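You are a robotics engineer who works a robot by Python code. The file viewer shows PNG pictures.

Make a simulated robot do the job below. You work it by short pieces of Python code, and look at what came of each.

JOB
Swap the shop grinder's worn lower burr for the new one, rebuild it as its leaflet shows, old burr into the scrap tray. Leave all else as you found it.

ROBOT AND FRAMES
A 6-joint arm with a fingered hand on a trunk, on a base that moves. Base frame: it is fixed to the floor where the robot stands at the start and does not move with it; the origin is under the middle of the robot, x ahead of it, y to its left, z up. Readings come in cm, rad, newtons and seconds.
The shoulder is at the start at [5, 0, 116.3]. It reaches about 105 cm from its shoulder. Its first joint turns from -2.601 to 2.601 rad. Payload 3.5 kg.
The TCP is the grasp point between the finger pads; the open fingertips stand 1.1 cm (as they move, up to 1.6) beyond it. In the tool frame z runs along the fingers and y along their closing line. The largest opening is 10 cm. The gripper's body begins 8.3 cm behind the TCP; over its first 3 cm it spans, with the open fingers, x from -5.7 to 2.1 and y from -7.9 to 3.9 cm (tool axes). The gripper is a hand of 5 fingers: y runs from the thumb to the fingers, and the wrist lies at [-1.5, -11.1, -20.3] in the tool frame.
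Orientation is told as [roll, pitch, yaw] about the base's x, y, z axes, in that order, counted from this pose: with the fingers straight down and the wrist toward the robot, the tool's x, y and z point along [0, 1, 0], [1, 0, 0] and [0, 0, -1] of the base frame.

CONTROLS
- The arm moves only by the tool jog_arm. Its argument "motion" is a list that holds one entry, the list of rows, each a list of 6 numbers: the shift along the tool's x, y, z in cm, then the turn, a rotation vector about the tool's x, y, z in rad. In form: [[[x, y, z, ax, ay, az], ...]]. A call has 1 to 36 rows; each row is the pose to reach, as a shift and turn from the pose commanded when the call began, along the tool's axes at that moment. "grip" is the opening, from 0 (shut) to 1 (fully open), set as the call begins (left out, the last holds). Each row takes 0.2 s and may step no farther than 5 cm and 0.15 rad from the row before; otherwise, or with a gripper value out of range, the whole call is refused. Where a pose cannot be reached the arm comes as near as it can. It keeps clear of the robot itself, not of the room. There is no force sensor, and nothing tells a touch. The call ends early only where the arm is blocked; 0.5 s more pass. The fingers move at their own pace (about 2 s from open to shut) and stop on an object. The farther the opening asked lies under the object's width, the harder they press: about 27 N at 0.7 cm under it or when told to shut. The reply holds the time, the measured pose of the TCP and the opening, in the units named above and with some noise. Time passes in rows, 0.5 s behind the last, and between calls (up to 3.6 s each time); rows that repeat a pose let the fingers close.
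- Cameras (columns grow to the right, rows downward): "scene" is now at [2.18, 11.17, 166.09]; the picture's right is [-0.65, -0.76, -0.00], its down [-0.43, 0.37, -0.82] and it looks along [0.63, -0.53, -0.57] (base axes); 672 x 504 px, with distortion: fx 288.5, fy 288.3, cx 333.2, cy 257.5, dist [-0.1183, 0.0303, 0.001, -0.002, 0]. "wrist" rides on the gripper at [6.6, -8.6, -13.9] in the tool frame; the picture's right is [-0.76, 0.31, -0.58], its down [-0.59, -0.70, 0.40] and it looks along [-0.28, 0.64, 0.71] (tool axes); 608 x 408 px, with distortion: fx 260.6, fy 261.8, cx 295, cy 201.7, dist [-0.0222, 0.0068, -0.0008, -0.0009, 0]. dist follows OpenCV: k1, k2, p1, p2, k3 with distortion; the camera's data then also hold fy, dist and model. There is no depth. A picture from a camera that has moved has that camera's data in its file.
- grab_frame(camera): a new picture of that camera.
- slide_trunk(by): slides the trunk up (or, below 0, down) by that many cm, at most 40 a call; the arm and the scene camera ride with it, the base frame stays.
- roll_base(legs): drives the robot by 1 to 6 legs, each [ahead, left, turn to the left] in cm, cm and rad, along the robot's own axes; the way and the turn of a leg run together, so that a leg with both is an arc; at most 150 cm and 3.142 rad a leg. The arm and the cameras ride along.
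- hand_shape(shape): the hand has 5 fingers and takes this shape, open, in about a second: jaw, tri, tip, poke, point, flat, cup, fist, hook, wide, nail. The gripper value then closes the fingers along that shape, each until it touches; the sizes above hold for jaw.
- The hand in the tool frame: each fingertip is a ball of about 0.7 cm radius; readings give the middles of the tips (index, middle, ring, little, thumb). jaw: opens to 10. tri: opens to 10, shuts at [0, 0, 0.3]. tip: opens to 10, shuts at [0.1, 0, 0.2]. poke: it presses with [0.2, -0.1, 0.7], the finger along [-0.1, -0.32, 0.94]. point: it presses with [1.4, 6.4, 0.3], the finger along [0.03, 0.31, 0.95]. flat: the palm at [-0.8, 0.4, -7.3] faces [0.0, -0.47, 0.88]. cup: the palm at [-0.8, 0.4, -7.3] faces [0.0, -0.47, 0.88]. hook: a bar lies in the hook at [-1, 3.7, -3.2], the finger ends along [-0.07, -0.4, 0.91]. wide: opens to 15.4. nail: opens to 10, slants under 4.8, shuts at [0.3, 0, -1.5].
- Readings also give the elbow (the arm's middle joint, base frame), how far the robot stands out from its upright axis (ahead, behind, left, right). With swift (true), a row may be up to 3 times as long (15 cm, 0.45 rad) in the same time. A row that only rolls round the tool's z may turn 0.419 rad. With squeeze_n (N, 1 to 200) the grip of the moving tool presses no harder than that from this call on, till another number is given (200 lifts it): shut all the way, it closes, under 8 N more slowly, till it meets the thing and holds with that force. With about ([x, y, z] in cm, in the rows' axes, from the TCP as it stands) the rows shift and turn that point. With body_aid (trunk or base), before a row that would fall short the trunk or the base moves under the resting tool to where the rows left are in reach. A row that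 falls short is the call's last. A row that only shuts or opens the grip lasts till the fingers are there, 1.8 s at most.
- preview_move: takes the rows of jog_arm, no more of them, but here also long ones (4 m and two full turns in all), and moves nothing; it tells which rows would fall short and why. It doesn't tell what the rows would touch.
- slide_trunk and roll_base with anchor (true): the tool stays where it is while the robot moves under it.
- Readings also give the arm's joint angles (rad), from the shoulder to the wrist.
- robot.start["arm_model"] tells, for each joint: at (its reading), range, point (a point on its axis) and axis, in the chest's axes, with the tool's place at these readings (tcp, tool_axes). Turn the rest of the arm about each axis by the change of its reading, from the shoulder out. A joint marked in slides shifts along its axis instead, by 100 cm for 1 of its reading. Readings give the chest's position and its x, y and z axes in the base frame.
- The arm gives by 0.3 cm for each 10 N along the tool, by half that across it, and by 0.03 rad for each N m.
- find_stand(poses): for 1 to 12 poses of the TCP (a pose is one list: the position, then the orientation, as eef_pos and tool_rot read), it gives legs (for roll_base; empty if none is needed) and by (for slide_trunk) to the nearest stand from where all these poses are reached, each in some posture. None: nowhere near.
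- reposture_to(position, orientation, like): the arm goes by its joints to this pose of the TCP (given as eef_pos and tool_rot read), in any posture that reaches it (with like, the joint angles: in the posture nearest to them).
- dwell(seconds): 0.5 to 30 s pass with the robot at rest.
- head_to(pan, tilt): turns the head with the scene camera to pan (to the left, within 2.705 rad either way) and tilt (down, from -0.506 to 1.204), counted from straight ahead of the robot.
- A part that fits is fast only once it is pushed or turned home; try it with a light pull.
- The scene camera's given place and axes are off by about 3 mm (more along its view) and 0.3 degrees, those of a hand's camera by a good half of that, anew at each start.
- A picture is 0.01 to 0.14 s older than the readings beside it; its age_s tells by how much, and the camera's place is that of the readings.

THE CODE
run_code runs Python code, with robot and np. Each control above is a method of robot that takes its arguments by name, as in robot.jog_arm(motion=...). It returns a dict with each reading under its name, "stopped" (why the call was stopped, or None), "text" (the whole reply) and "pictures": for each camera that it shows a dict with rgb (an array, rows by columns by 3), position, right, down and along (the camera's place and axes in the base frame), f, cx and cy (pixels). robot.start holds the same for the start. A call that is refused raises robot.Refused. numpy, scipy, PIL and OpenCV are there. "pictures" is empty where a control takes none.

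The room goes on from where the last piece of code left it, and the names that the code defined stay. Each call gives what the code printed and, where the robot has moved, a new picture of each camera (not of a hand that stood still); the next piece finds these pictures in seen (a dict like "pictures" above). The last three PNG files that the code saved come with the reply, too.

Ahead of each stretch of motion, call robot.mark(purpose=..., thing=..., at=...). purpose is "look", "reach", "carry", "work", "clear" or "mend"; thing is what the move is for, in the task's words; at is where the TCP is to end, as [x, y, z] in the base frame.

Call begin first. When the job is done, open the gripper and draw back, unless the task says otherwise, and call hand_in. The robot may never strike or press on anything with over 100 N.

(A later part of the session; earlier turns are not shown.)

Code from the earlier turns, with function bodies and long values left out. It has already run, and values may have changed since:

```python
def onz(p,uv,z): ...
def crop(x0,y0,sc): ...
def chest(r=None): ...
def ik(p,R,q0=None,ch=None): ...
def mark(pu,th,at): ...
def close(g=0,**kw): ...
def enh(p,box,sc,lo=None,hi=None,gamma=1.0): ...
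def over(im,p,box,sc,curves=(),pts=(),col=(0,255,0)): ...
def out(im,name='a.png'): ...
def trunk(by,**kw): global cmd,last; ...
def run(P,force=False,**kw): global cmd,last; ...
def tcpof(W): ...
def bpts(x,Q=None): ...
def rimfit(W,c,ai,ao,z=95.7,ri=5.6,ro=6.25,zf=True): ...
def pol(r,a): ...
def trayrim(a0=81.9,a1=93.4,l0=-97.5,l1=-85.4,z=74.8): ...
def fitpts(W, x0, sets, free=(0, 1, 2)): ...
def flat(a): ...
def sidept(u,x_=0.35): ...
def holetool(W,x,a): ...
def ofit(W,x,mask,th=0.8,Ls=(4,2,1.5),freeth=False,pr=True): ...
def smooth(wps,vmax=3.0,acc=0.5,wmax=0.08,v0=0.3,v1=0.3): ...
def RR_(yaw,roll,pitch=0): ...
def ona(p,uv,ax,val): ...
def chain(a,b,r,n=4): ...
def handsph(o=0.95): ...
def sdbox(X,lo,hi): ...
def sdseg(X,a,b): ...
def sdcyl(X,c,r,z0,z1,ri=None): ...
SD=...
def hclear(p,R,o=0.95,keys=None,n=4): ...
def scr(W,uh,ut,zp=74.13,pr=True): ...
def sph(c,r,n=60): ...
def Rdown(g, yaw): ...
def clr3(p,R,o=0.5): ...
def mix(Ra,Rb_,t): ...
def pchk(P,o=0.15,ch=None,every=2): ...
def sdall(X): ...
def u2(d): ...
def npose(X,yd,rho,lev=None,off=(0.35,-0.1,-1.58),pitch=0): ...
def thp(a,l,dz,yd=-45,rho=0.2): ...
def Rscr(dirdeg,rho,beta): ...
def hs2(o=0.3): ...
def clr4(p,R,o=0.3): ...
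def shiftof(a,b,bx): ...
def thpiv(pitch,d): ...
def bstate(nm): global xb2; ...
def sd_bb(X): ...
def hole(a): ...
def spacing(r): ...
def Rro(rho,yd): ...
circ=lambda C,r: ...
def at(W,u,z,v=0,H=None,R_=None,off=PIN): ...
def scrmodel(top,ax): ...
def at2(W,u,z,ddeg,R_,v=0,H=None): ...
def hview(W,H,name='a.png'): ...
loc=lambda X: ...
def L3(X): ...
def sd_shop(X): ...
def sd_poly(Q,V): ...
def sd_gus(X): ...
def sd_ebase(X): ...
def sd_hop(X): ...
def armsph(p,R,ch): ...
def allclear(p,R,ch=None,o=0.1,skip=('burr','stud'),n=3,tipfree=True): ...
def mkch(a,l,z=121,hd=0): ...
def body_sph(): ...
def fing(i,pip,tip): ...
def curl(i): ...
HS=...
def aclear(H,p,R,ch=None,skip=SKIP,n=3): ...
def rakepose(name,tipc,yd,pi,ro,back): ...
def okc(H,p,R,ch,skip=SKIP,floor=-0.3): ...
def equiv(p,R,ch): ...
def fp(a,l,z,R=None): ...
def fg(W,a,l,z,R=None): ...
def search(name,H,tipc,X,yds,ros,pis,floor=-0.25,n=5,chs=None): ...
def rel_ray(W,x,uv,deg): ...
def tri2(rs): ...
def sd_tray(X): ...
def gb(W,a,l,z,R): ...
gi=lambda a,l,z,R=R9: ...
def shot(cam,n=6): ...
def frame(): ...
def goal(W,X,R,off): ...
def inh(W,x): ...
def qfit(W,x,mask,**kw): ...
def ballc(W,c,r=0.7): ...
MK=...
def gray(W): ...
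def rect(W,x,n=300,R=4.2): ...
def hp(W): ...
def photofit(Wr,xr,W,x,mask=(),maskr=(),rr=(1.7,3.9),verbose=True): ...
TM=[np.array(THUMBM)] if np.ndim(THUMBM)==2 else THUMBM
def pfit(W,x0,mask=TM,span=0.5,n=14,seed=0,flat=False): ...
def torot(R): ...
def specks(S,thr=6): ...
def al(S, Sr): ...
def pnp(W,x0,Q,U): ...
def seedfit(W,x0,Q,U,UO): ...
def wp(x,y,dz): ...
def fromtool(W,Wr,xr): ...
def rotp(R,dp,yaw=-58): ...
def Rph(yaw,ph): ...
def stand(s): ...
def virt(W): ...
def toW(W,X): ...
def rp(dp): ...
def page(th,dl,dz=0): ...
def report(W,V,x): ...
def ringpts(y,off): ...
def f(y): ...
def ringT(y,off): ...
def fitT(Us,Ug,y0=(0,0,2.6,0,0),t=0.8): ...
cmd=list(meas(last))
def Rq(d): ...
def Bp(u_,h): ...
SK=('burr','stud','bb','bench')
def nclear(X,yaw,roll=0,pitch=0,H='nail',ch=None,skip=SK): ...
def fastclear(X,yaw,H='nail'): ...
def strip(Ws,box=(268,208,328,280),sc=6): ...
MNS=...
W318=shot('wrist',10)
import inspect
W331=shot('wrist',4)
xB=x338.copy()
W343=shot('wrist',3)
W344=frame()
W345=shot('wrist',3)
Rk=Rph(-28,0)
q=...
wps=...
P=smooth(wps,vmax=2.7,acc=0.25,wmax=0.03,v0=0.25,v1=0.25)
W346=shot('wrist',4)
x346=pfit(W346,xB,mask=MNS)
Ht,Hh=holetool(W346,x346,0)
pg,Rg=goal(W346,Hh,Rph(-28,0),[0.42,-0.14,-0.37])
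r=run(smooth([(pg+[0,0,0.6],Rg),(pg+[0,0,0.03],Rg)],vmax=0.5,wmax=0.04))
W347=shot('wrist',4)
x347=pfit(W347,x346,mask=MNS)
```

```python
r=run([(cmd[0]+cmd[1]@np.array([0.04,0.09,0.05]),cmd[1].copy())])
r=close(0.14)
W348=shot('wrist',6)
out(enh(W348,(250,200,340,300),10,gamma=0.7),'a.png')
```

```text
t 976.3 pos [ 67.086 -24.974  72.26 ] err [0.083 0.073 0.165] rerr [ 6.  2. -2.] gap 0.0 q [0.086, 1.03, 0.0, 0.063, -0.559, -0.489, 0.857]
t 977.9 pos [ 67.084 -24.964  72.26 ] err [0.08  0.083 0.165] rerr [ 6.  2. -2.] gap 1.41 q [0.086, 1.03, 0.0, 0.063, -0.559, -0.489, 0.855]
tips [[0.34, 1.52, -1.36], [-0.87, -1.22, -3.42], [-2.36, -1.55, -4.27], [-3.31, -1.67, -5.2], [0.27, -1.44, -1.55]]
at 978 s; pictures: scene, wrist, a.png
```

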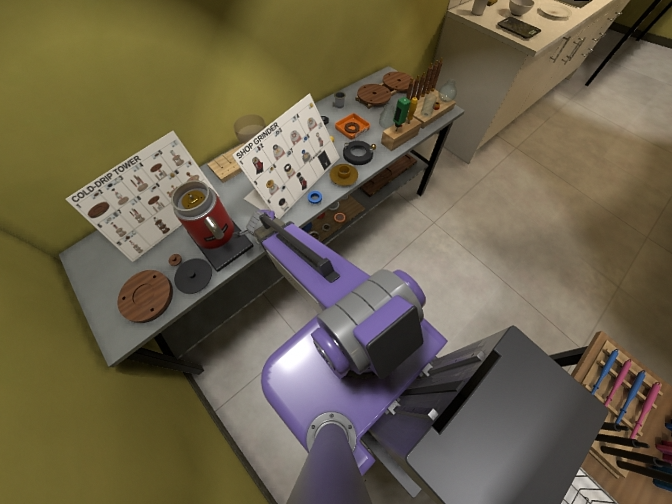

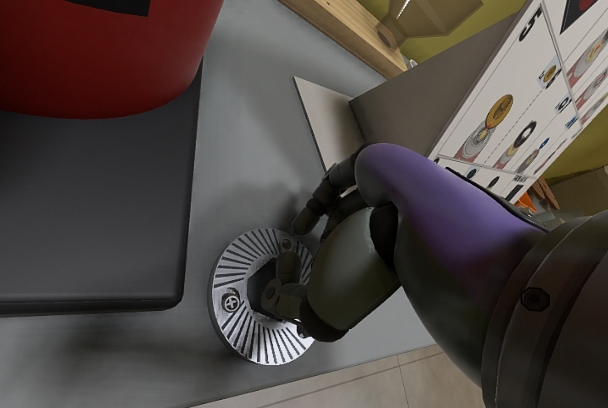

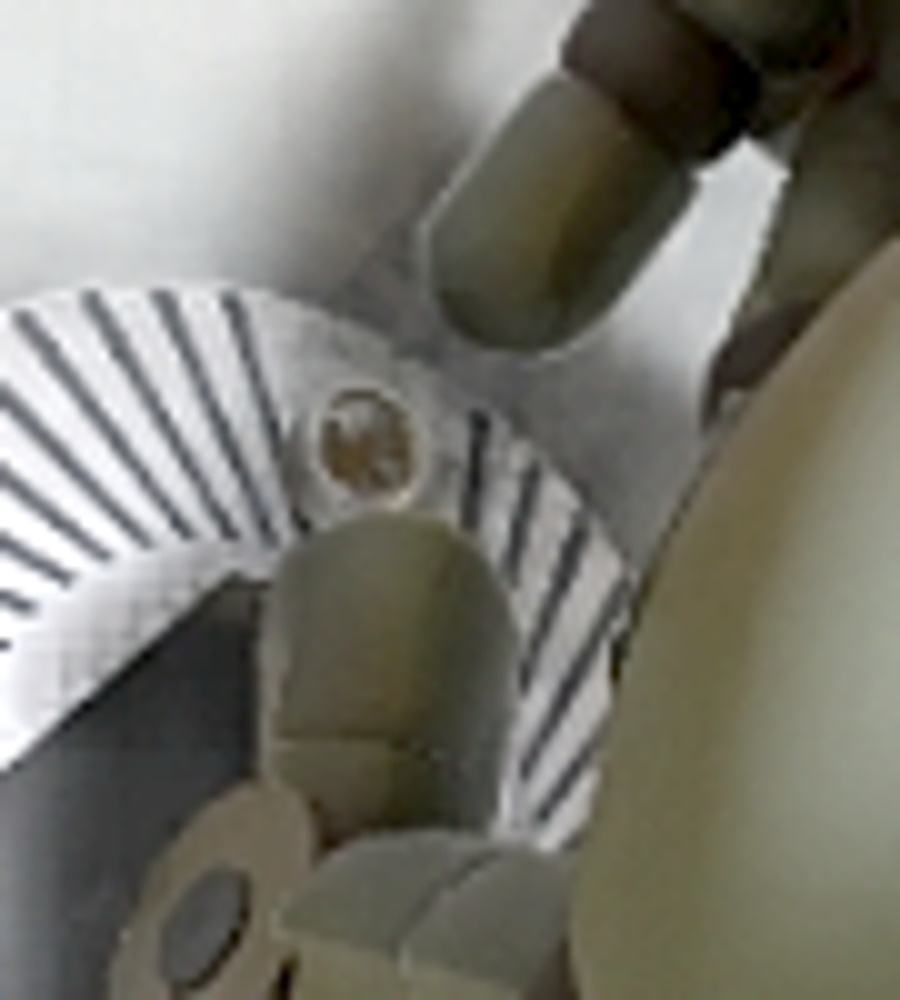

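```python
out(enh(W348,(90,200,230,340),7,gamma=0.6),'a.png')
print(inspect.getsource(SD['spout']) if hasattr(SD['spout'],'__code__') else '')
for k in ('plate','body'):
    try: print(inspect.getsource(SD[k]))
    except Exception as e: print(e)
print(HS['nailopen'].round(1).tolist())
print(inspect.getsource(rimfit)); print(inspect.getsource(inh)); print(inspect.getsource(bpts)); print(TM,MK)
```

```text
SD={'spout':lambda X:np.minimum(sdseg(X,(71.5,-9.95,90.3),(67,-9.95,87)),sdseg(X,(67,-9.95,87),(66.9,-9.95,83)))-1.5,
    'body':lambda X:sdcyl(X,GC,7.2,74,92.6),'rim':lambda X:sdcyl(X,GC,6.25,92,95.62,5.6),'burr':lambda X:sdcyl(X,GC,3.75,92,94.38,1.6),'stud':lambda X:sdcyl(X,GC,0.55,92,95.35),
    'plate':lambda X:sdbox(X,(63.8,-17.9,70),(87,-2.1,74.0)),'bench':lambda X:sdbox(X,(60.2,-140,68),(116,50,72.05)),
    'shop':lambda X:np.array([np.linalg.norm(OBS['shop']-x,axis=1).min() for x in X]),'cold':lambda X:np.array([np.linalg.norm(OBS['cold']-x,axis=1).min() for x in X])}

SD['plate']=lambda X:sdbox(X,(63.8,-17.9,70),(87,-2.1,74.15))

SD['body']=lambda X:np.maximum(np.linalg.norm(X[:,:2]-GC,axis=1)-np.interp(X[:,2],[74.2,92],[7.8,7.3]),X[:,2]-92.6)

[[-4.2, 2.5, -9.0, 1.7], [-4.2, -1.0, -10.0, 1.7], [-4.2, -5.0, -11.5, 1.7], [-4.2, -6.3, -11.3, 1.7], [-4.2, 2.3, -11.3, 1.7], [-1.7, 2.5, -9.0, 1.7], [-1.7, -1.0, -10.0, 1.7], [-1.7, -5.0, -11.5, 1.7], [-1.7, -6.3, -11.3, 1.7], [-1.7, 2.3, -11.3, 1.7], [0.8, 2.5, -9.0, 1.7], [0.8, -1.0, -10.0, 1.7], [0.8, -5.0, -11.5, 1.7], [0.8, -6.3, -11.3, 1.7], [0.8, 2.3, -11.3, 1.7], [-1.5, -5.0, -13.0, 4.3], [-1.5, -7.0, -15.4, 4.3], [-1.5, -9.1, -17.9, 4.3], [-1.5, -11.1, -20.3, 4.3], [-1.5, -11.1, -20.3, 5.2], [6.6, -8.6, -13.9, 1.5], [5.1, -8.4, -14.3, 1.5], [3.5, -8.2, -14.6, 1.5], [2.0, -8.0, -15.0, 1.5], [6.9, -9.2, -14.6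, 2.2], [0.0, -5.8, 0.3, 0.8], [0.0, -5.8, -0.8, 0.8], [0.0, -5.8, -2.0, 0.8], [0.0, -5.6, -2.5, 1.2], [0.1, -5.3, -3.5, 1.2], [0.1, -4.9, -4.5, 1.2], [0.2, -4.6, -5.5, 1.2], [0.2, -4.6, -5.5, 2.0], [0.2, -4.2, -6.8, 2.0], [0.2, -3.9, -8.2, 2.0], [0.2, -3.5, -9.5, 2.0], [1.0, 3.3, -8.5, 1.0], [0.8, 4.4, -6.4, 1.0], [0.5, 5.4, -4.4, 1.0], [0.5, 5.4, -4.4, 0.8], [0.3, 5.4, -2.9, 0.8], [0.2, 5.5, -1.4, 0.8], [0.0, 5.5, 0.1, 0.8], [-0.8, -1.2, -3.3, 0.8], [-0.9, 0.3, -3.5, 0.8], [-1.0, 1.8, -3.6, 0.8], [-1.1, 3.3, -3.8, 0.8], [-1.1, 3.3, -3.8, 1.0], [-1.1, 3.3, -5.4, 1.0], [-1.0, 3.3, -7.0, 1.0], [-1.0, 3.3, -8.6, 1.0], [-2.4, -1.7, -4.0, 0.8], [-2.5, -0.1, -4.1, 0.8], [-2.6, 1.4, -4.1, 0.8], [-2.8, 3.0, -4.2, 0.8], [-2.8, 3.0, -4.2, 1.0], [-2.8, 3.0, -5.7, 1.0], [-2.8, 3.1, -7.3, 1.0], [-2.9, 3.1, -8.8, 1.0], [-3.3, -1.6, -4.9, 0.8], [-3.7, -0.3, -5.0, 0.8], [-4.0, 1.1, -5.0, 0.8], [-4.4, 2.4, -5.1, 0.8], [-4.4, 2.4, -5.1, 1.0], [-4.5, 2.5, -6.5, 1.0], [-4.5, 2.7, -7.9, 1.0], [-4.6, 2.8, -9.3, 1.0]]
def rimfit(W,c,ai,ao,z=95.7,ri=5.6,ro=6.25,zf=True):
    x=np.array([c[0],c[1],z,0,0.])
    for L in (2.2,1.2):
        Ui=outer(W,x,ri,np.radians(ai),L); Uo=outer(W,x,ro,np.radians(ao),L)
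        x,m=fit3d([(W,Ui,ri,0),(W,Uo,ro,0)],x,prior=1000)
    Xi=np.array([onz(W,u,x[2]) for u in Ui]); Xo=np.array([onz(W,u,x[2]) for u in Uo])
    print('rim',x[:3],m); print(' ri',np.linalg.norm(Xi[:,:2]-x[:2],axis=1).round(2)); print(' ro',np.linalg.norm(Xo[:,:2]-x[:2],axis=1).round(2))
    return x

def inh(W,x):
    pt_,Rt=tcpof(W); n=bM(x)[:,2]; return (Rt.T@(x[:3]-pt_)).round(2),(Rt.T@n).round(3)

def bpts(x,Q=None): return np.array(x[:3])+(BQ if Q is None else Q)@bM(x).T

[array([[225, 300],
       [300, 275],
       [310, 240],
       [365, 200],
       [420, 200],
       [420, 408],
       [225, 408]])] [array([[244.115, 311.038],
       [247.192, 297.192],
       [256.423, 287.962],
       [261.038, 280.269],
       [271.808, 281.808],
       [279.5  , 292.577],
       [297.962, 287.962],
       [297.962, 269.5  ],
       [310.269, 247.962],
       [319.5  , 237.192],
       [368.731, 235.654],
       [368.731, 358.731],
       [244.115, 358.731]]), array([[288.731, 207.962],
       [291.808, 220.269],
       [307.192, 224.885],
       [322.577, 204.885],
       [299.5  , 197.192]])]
at 978 s; pictures: a.png
```

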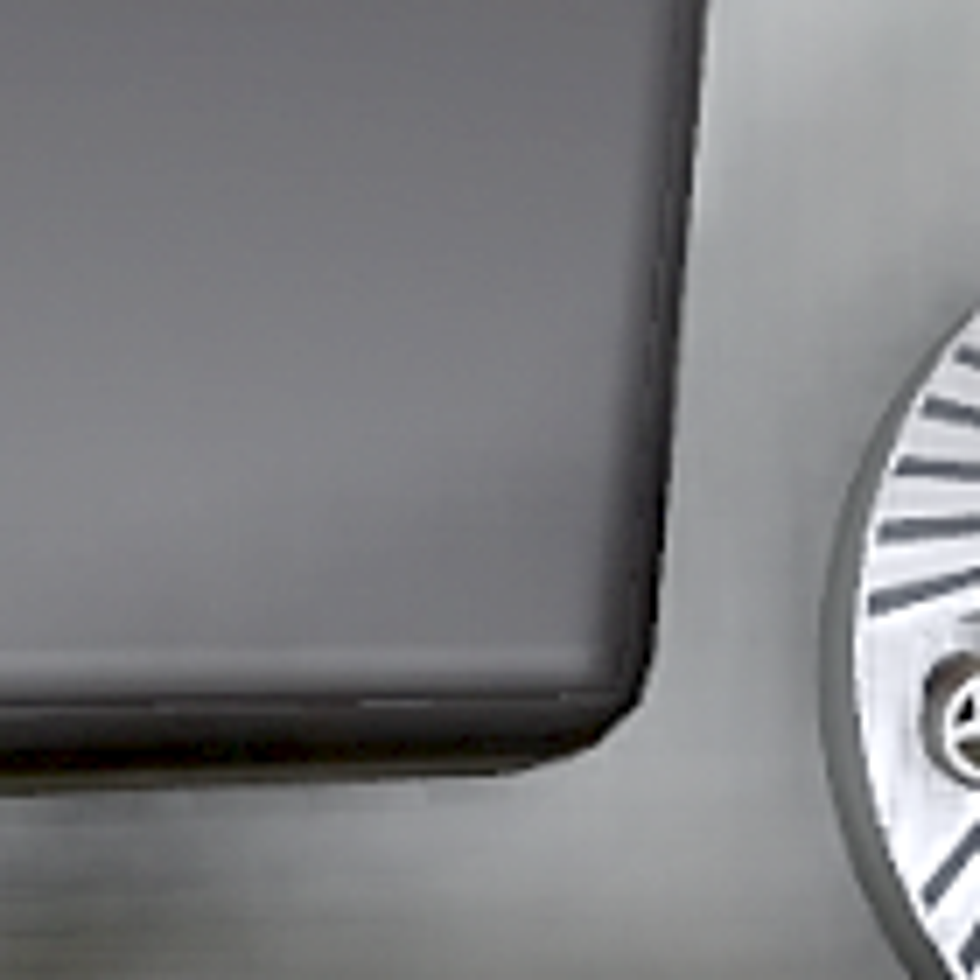

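```python
c=crop(90,200,7); x348=pfit(W348,x347,mask=MNS)
for nm,uv,z in [('right sil',(705,20),73.9),('right sil',(662,600),73.9),('right flat',(650,50),74.13),('right flat',(597,620),74.13),('front flat',(30,652),74.13),('front flat',(560,652),74.13),('front crest',(30,705),73.95),('front crest',(560,696),73.95),('front bottom',(30,795),72.3),('front bottom',(450,774),72.3)]:
    print(nm,onz(W348,c(*uv),z).round(2))
Ht=HS['nailopen'].copy(); HS['tipo']=Ht
for yw,C in [(-45,(65.2,-16.0)),(-40,(65.4,-16.2)),(-35,(65.6,-16.4)),(-50,(65.0,-15.8))]:
    Rk=Rph(yw,0)
    print(yw,[aclear(Ht,np.array([X[0],X[1],z]),Rk,chest(),skip=SK+('plate',),n=1)[0] for X,z in [((64.45,-23.6),72.9),((64.45,-23.6),76),((64.8,-20),76),(C,76),(C,74.7)]])
```

```text
pfit [ 64.359 -23.506  72.557] [  0.1  -0.3 -21.5] n 1300 rms 0.32 inh (array([ 0.02, -2.95, -0.34]), array([-0.   , -0.003, -1.   ]))
right sil [ 68.25 -17.98  73.9 ]
right sil [ 64.31 -18.04  73.9 ]
right flat [ 67.84 -17.59  74.13]
right flat [ 64.15 -17.63  74.13]
front flat [ 63.97 -14.94  74.13]
front flat [ 63.97 -17.44  74.13]
front crest [ 63.74 -14.99  73.95]
front crest [ 63.75 -17.51  73.95]
front bottom [ 63.45 -15.07  72.3 ]
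front bottom [ 63.49 -17.23  72.3 ]
-45 [(1.1, 'spout', [7.0, -9.0, -15.0]), (2.3, 'spout', [7.0, -9.0, -15.0]), (1.7, 'spout', [7.0, -9.0, -14.0]), (1.8, 'spout', [-2.0, -5.0, -13.0]), (1.6, 'spout', [-2.0, -5.0, -13.0])]
-40 [(2.0, 'spout', [7.0, -9.0, -15.0]), (3.1, 'shop', [0.0, 6.0, 0.0]), (2.4, 'spout', [7.0, -9.0, -14.0]), (2.1, 'spout', [-2.0, -5.0, -13.0]), (1.9, 'spout', [-2.0, -5.0, -13.0])]
-35 [(3.0, 'spout', [7.0, -9.0, -15.0]), (3.4, 'shop', [0.0, 6.0, 0.0]), (3.2, 'spout', [7.0, -9.0, -15.0]), (2.3, 'spout', [1.0, -1.0, -10.0]), (2.2, 'spout', [-2.0, -5.0, -13.0])]
-50 [(0.2, 'spout', [7.0, -9.0, -15.0]), (1.6, 'spout', [7.0, -9.0, -15.0]), (1.0, 'spout', [7.0, -9.0, -14.0]), (1.5, 'spout', [-2.0, -5.0, -13.0]), (1.3, 'spout', [-2.0, -5.0, -13.0])]
at 978 s; pictures: none, as the robot has not moved
```

```python
xB=x348.copy(); xB[:3]=(x346[:3]+x347[:3]+x348[:3])/3
Rk=Rph(-42,0); pp=cmd[0].copy(); RR=cmd[1].copy()
mark('reach','new burr',(xB[0],xB[1],73))
r=run(smooth([(pp+[0,0,1.6],RR),((xB[0],xB[1],75.6),Rk)],vmax=1.5,wmax=0.07))
r=robot.hand_shape(shape='tip'); last=r; print(r['fingertips'],r['finger_gap'])
W349=shot('wrist',6)
x349=pfit(W349,xB,mask=TM)
out(enh(W349,(160,160,380,380),5,gamma=0.7),'a.png')
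```

```text
t 979.6 pos [ 64.237 -23.523  75.62 ] err [-0.187  0.034  0.02 ] rerr [4. 0. 1.] gap 1.4 q [0.002, 1.075, 0.0, 0.033, -0.691, -0.696, 1.208]
[[-0.06, 5.24, 0.0], [-0.75, -1.25, -3.2], [-2.42, -1.6, -4.04], [-3.28, -1.58, -4.95], [0.1, -5.52, 0.36]] 9.6
pfit [ 64.436 -23.565  72.749] [ -0.3  -0.3 -21.3] n 853 rms 0.35 inh (array([0.07, 0.16, 3.09]), array([ 0.   , -0.014, -1.   ]))
at 981 s; pictures: scene, wrist, a.png
```

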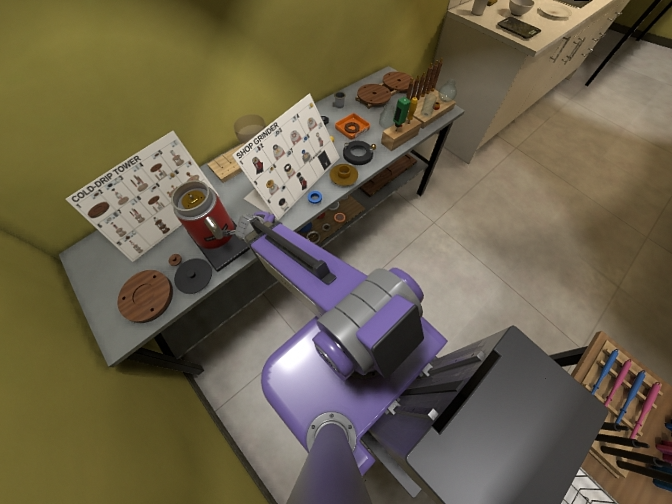

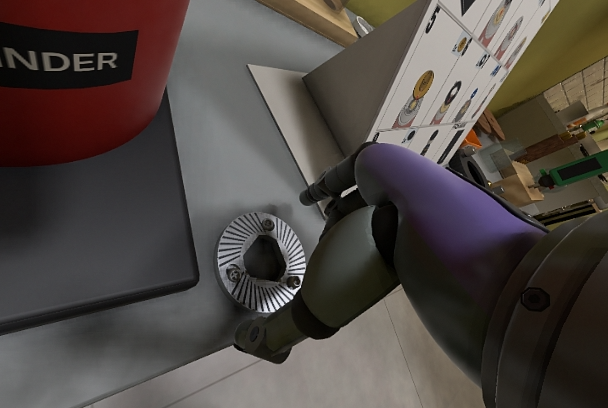

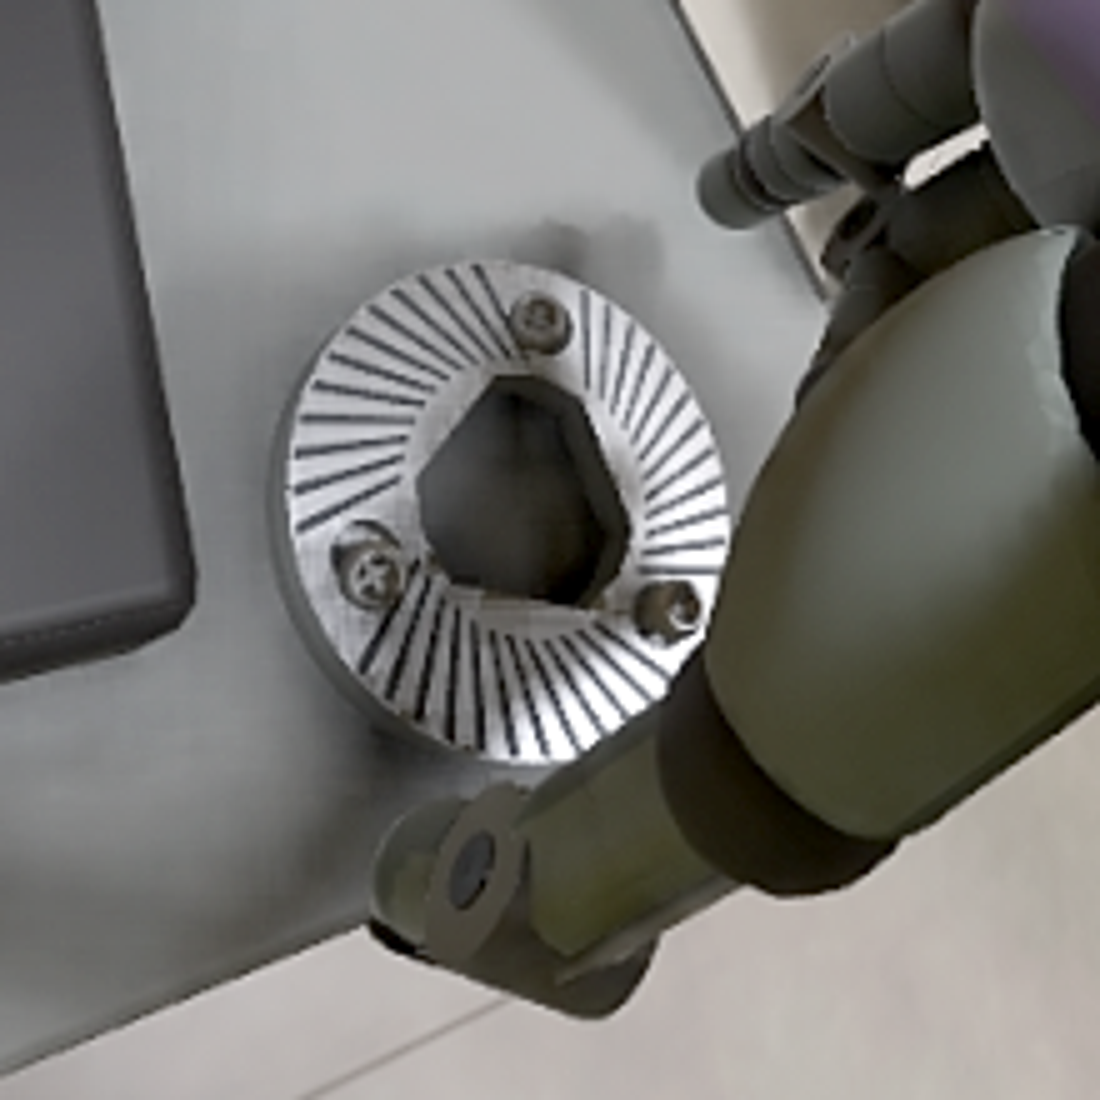

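```python
Cb=x349[:3].copy()
Rk=Rph(-42,1.5)
pg,Rg=goal(W349,Cb,Rk,[0.03,-0.1,0.75]); print(pg)
r=run(smooth([(pg,Rg)],vmax=0.7,wmax=0.05),grip=0.83); print(r['fingertips'],r['finger_gap'])
W350=shot('wrist',6)
x350=pfit(W350,x349,mask=TM)
out(enh(W350,(180,160,380,380),5,gamma=0.7),'a.png')
```

```text
[ 64.645 -23.705  73.254]
t 981.9 pos [ 64.598 -23.719  73.27 ] err [-0.047 -0.014  0.016] rerr [-5. -0.  5.] gap 8.24 q [0.01, 1.044, 0.0, 0.047, -0.693, -0.672, 1.213]
[[-0.04, 4.62, 0.24], [-0.91, -1.23, -3.19], [-2.33, -1.76, -4.03], [-3.28, -1.58, -4.95], [0.0, -4.87, 0.3]] 8.24
pfit [ 64.378 -23.608  72.483] [ -0.1  -0.3 -21.4] n 780 rms 0.35 inh (array([-0.02, -0.23,  0.77]), array([-0.002, -0.024, -1.   ]))
at 982 s; pictures: scene, wrist, a.png
```

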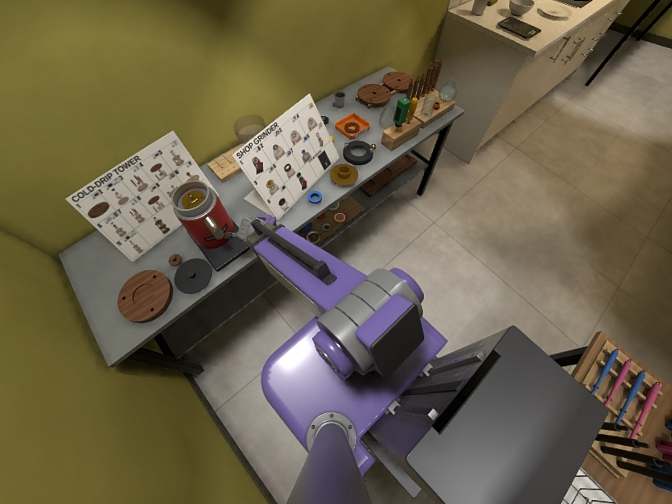

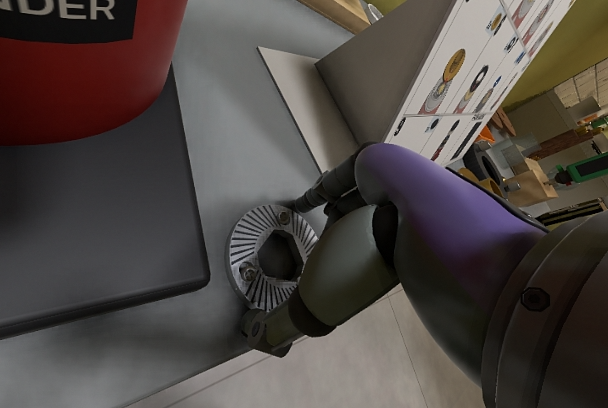

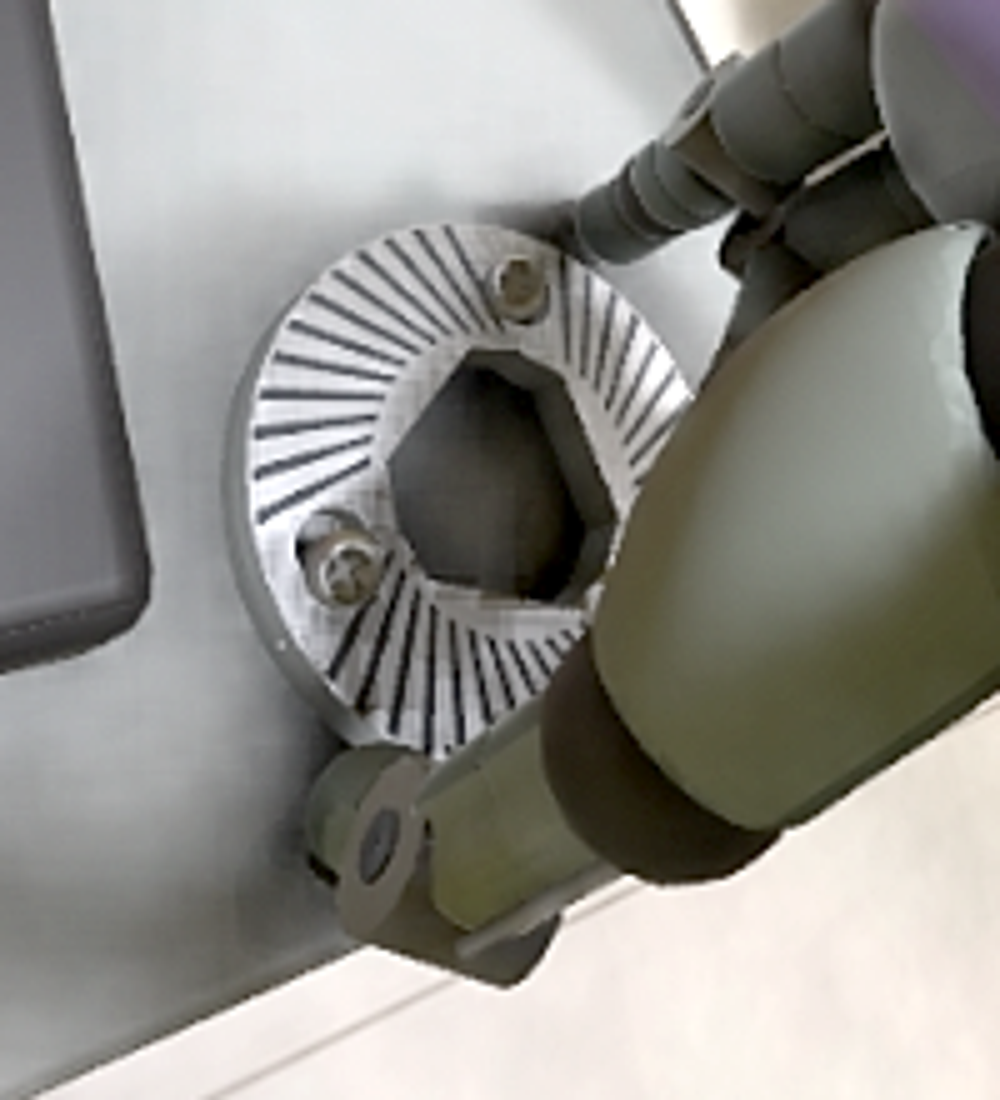

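```python
Rk=Rph(-42,1.0)
pg,Rg=goal(W350,x350[:3],Rk,[0.0,-0.1,0.17]); print(pg)
r=run(smooth([(pg,Rg)],vmax=0.3,wmax=0.05))
W351=shot('wrist',3); x351=pfit(W351,x350,mask=TM)
```

```text
[ 64.525 -23.622  72.658]
t 983.0 pos [ 64.36 -23.55  72.96] err [-0.165  0.073  0.302] rerr [10.  8.  4.] gap 8.1 q [0.012, 1.04, 0.0, 0.049, -0.672, -0.67, 1.199]
pfit [ 64.448 -23.624  72.55 ] [ -0.6  -0.2 -21.3] n 794 rms 0.33 inh (array([ 0.  , -0.01,  0.55]), array([ 0.008, -0.041, -0.999]))
at 983 s; pictures: scene, wrist
```

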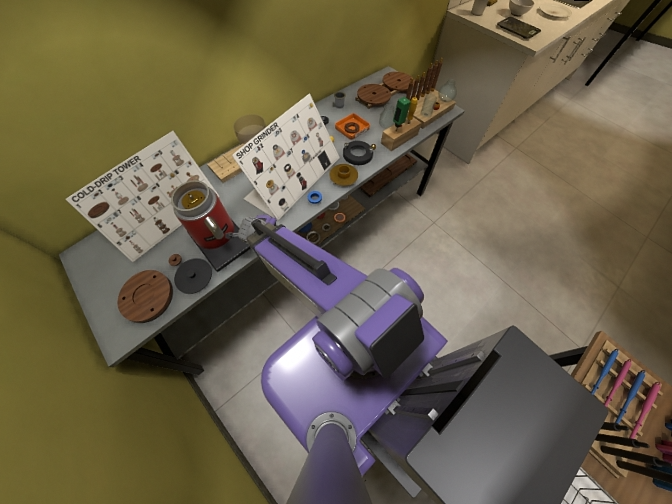

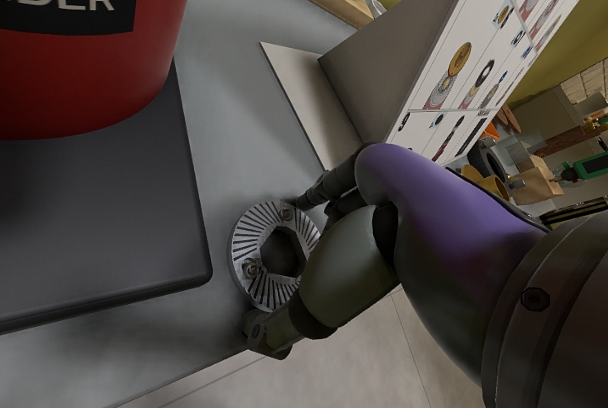

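```python
W352=shot('wrist',16); print(last['fingertips'])
pt,Rt=tcpof(W352); x352=pfit(W352,x351,mask=TM)
def sph(Ct,r,W):
    Cw=pt+Rt@np.array(Ct); v=Cw-W['position']; v/=np.linalg.norm(v); e1=np.cross(v,[0,0,1]); e1/=np.linalg.norm(e1); e2=np.cross(v,e1); a=np.linspace(0,6.28,40)
    return Cw+r*(np.outer(np.cos(a),e1)+np.outer(np.sin(a),e2))
ft=np.array(last['fingertips'])
Q=np.array([pol(3.75,a) for a in range(0,360,3)])
cs=[sph(ft[0],0.7,W352),sph(ft[4],0.7,W352),bpts(x352,Q),bpts(x352,Q-[0,0,0.78])]
b1=np.array((220,280,300,365)); b2=np.array((270,175,350,245))
out(over(enh(W352,b1,12,gamma=0.55),W352,b1,12,cs),'a.png'); out(over(enh(W352,b2,12,gamma=0.55),W352,b2,12,cs),'b.png')
```

```text
[[0.03, 4.64, 0.19], [-0.91, -1.23, -3.19], [-2.35, -1.55, -4.08], [-3.28, -1.58, -4.95], [0.0, -4.87, 0.3]]
pfit [ 64.444 -23.611  72.569] [ -0.5  -0.2 -21.3] n 809 rms 0.33 inh (array([ 0.01, -0.02,  0.53]), array([ 0.008, -0.04 , -0.999]))
at 983 s; pictures: a.png, b.png
```

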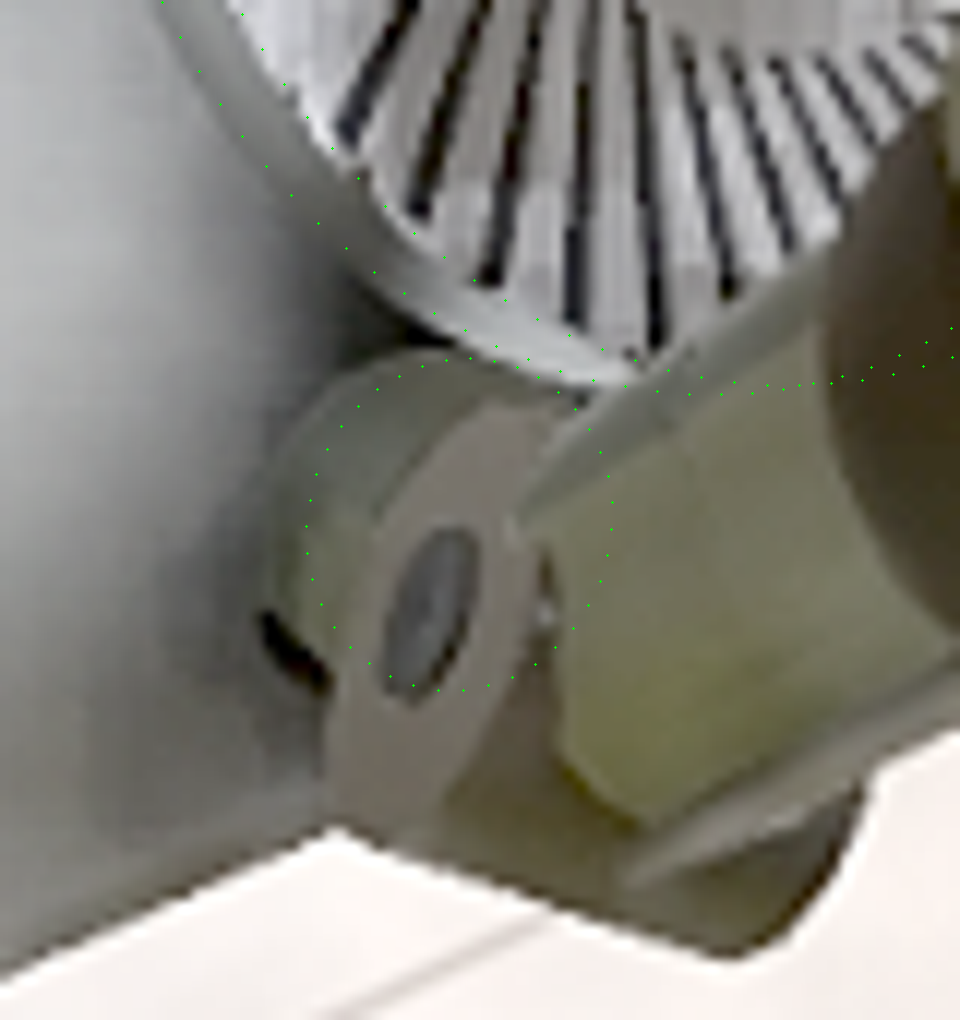

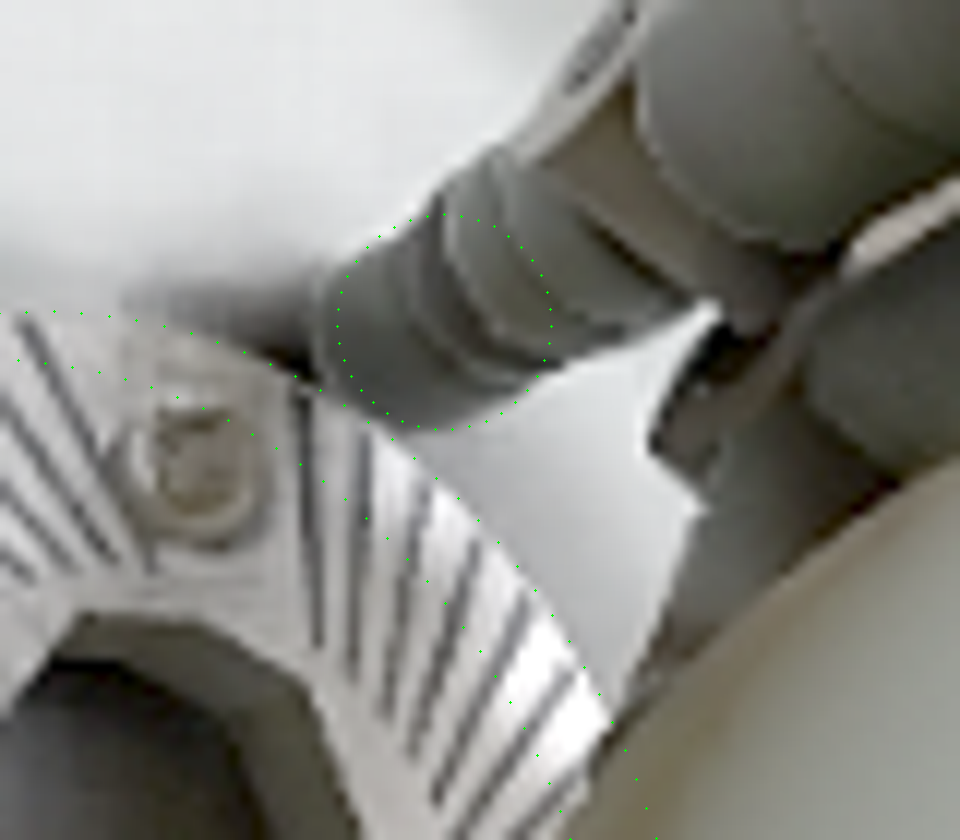

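```python
Rk=Rph(-42,1.9)
dR=Rk@Rph(-42,1.0).T
pn=cmd[0]+[0,0,0.27]; RR=dR@cmd[1]
r=run([(pn,RR)]*5,grip=0,squeeze_n=12); print(r['fingertips'],r['finger_gap'])
W353=shot('wrist',3); x353=pfit(W353,x352,mask=MK)
out(enh(W353,(180,160,380,380),5,gamma=0.7),'a.png')
```

```text
t 984.6 pos [ 64.498 -23.665  73.04 ] err [-0.027 -0.043  0.112] rerr [-0. -4.  4.] gap 7.0 q [0.016, 1.042, 0.0, 0.049, -0.665, -0.672, 1.19]
[[-0.01, 3.96, 0.21], [-0.91, -1.52, -3.93], [-2.26, -1.78, -4.7], [-3.06, -1.67, -5.57], [-0.07, -4.3, 0.26]] 7.0
pfit [ 64.355 -23.522  72.66 ] [  0.   -0.3 -21.3] n 859 rms 0.35 inh (array([ 0.03, -0.19,  0.5 ]), array([-0.001, -0.037, -0.999]))
at 985 s; pictures: scene, wrist, a.png
```

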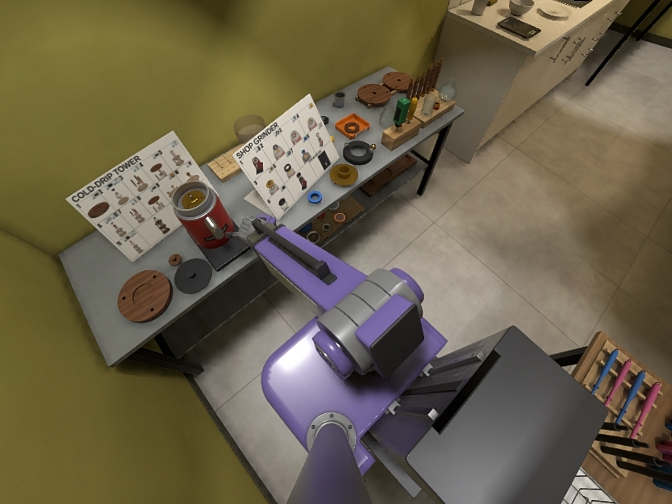

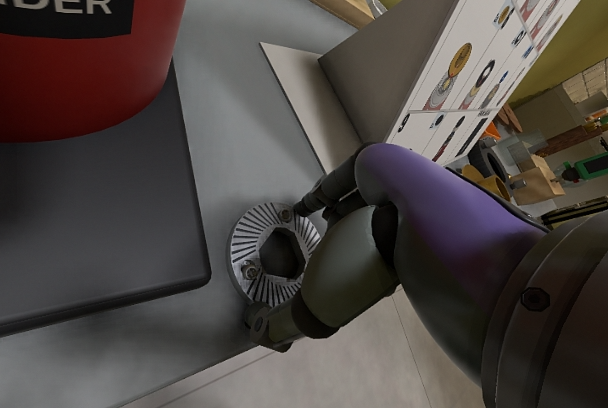

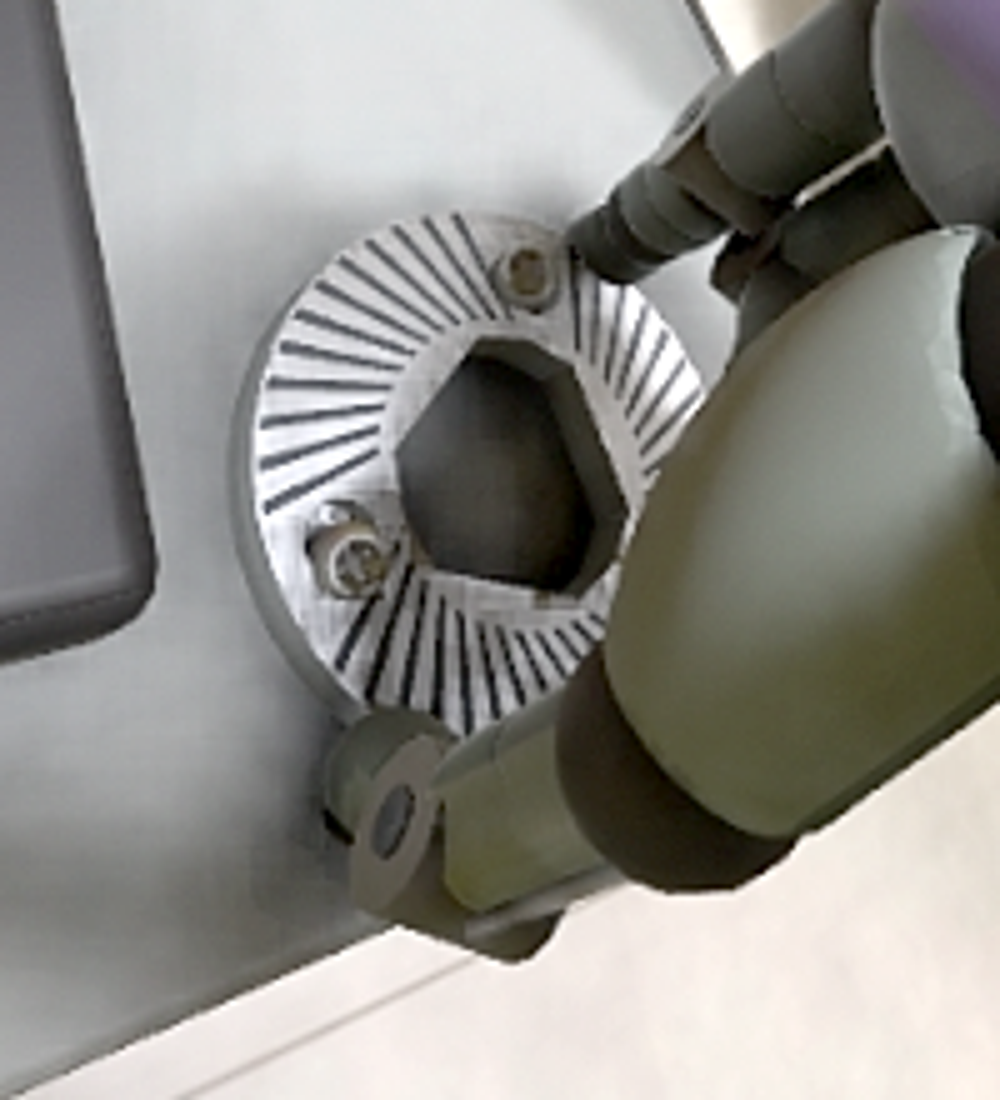

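```python
pp=cmd[0].copy(); RR=cmd[1].copy(); D=np.array([1.09,7.21,0])
mark('carry','new burr',pp+D+[0,0,2.1])
r=run([(pp+[0,0,z],RR) for z in (0.25,0.8,1.6,2.4,2.95,3.15)]); print(r['finger_gap'])
W354=shot('wrist',2); xg=x353.copy(); xg[2]+=3.1; x354=pfit(W354,xg,mask=MK,n=6)
o,nn=inh(W354,x354)
if r['finger_gap']>6.85 and o[2]<0.75 and abs(nn[0])<0.1 and abs(nn[1])<0.1:
    r=run(smooth([(pp+D*0.8+[0,0,3.15],RR),(pp+D+[0,0,2.85],RR),(pp+D+[0,0,2.2],RR)],vmax=1.4,acc=0.3,v0=0.3,v1=0.25)); print(r['finger_gap'])
    W355=shot('wrist',3); xg=x353.copy(); xg[:3]+=D+[0,0,2.13]; x355=pfit(W355,xg,mask=MK)
    out(np.hstack([enh(W,(180,160,380,380),3.5,gamma=0.7) for W in (W354,W355)]),'a.png')
else: out(enh(W354,(180,160,380,380),5,gamma=0.7),'a.png')
```

```text
t 986.2 pos [ 64.455 -23.521  75.92 ] err [-0.07   0.101 -0.158] rerr [-1. -3.  4.] gap 6.1 q [0.014, 1.093, 0.0, 0.033, -0.63, -0.714, 1.143]
6.1
pfit [ 64.101 -23.251  75.372] [ -8.8   5.7 -27.1] n 823 rms 0.58 inh (array([-0.03, -0.5 ,  0.85]), array([ 0.182, -0.062, -0.981]))
at 986 s; pictures: scene, wrist, a.png
```

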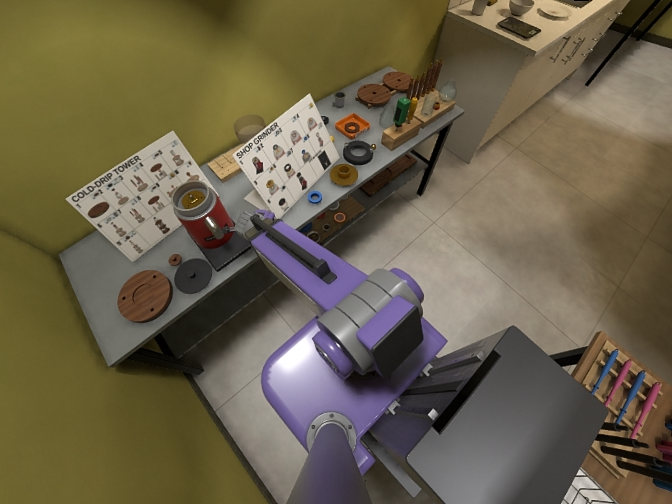

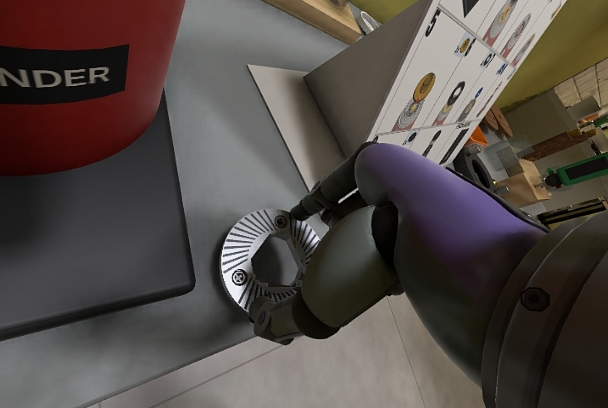

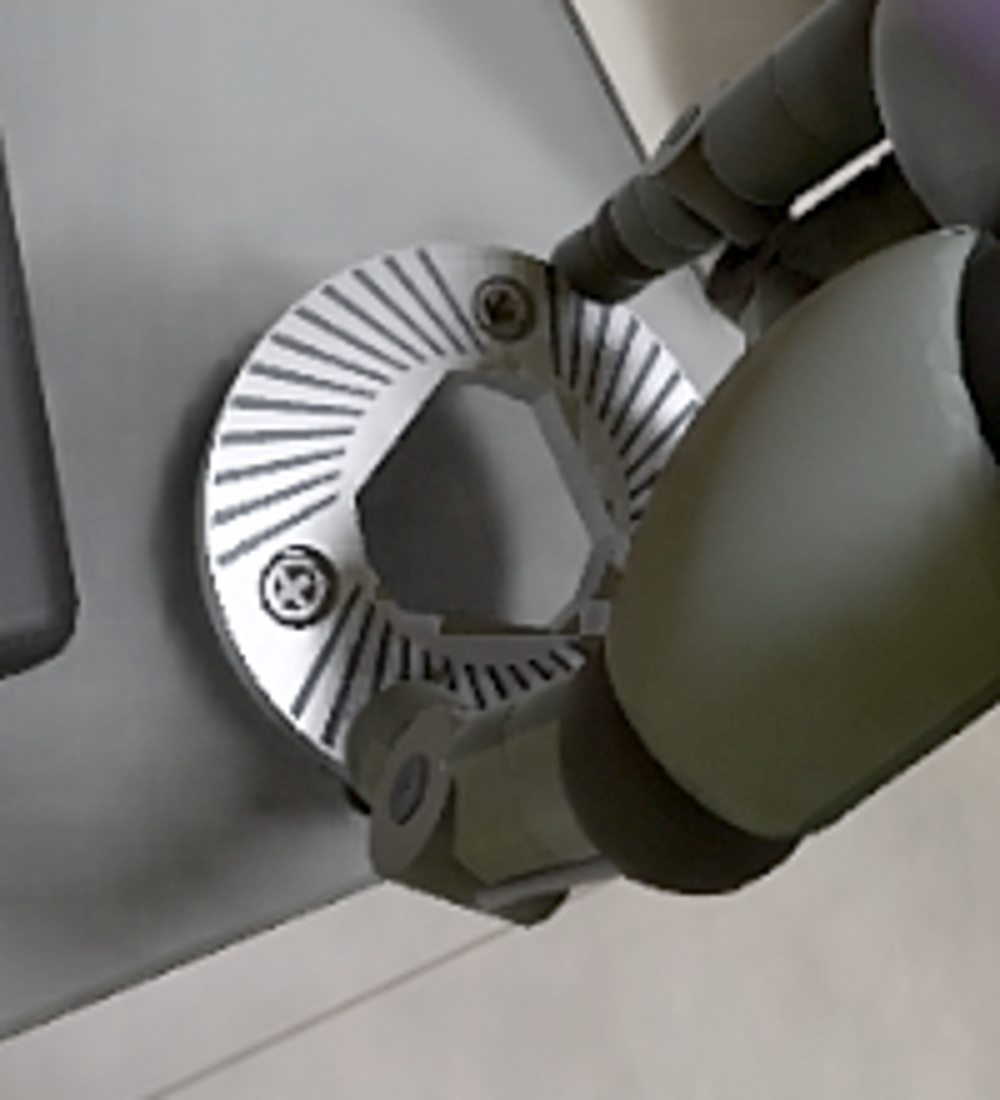

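```python
W355=shot('wrist',4); x355=pfit(W355,x354,mask=MK); print(last['fingertips'], W355.get('t'), W355.keys())
out(enh(W355,(180,160,380,380),5,gamma=0.7),'a.png')
```

```text
pfit [ 64.109 -23.262  75.112] [-12.    2.  -28.1] n 790 rms 0.42 inh (array([-0.03, -0.48,  1.11]), array([ 0.178, -0.147, -0.973]))
[[0.08, 3.6, 0.38], [-0.73, -1.48, -4.9], [-2.31, -1.86, -5.51], [-3.19, -1.71, -6.23], [-0.11, -4.06, 0.28]] None dict_keys(['position', 'right', 'down', 'along', 'f', 'cx', 'cy', 'fy', 'dist', 'model', 'age_s', 'rgb', 'raw', 'cmd'])
at 986 s; pictures: a.png
```

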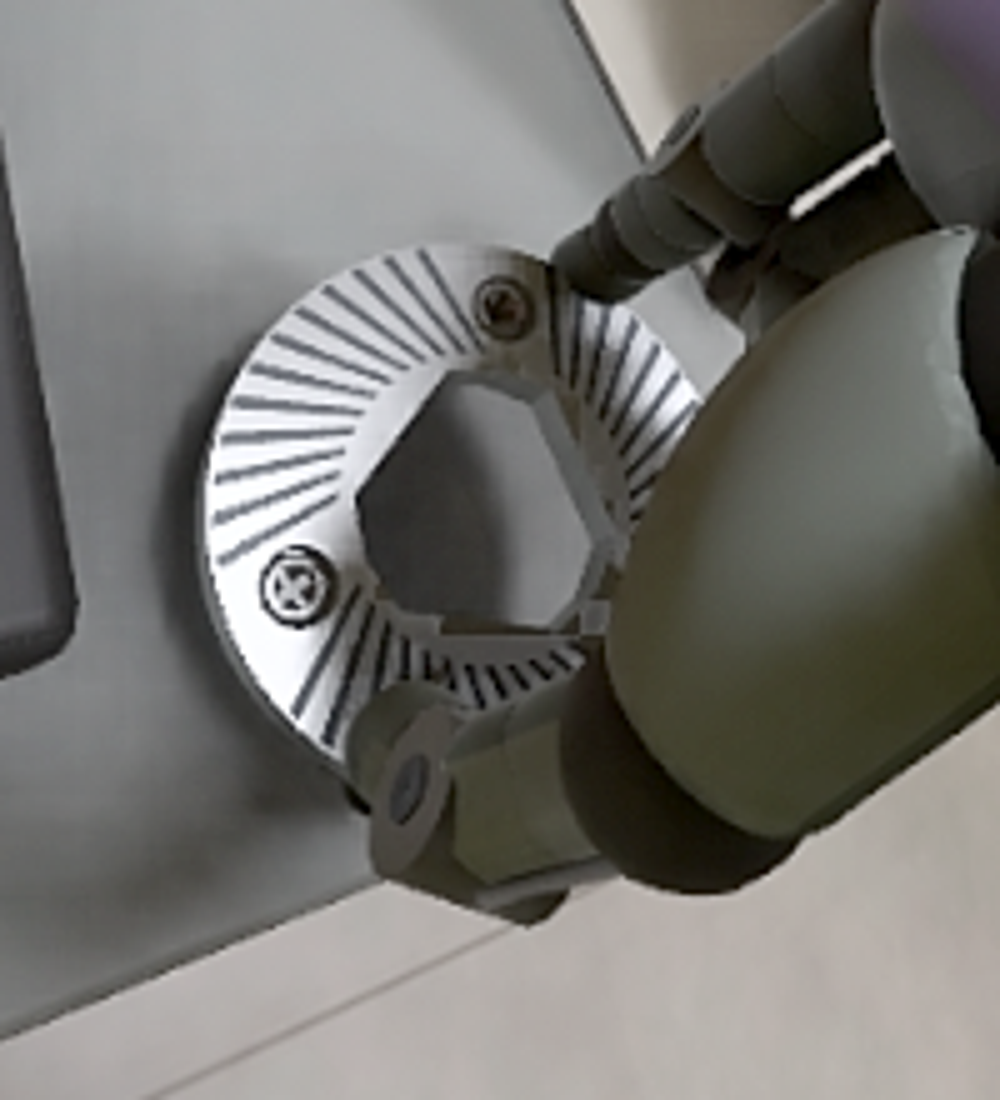

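```python
mark('mend','new burr',pp+[0,0,1.8])
r=run([(pp+[0,0,2.3],RR),(pp+[0,0,1.85],RR)]); print(r['finger_gap'],r['fingertips'])
W356=shot('wrist',4)
out(enh(W356,(180,160,380,380),5,gamma=0.7),'a.png')
```

```text
t 987.0 pos [ 64.497 -23.801  74.84 ] err [-0.028 -0.179  0.062] rerr [ 1. -1.  0.] gap 6.07 q [0.017, 1.073, 0.0, 0.04, -0.642, -0.696, 1.159]
6.07 [[0.08, 3.6, 0.38], [-0.73, -1.48, -4.9], [-2.31, -1.86, -5.51], [-3.19, -1.71, -6.23], [0.11, -3.89, 0.29]]
at 987 s; pictures: scene, wrist, a.png
```

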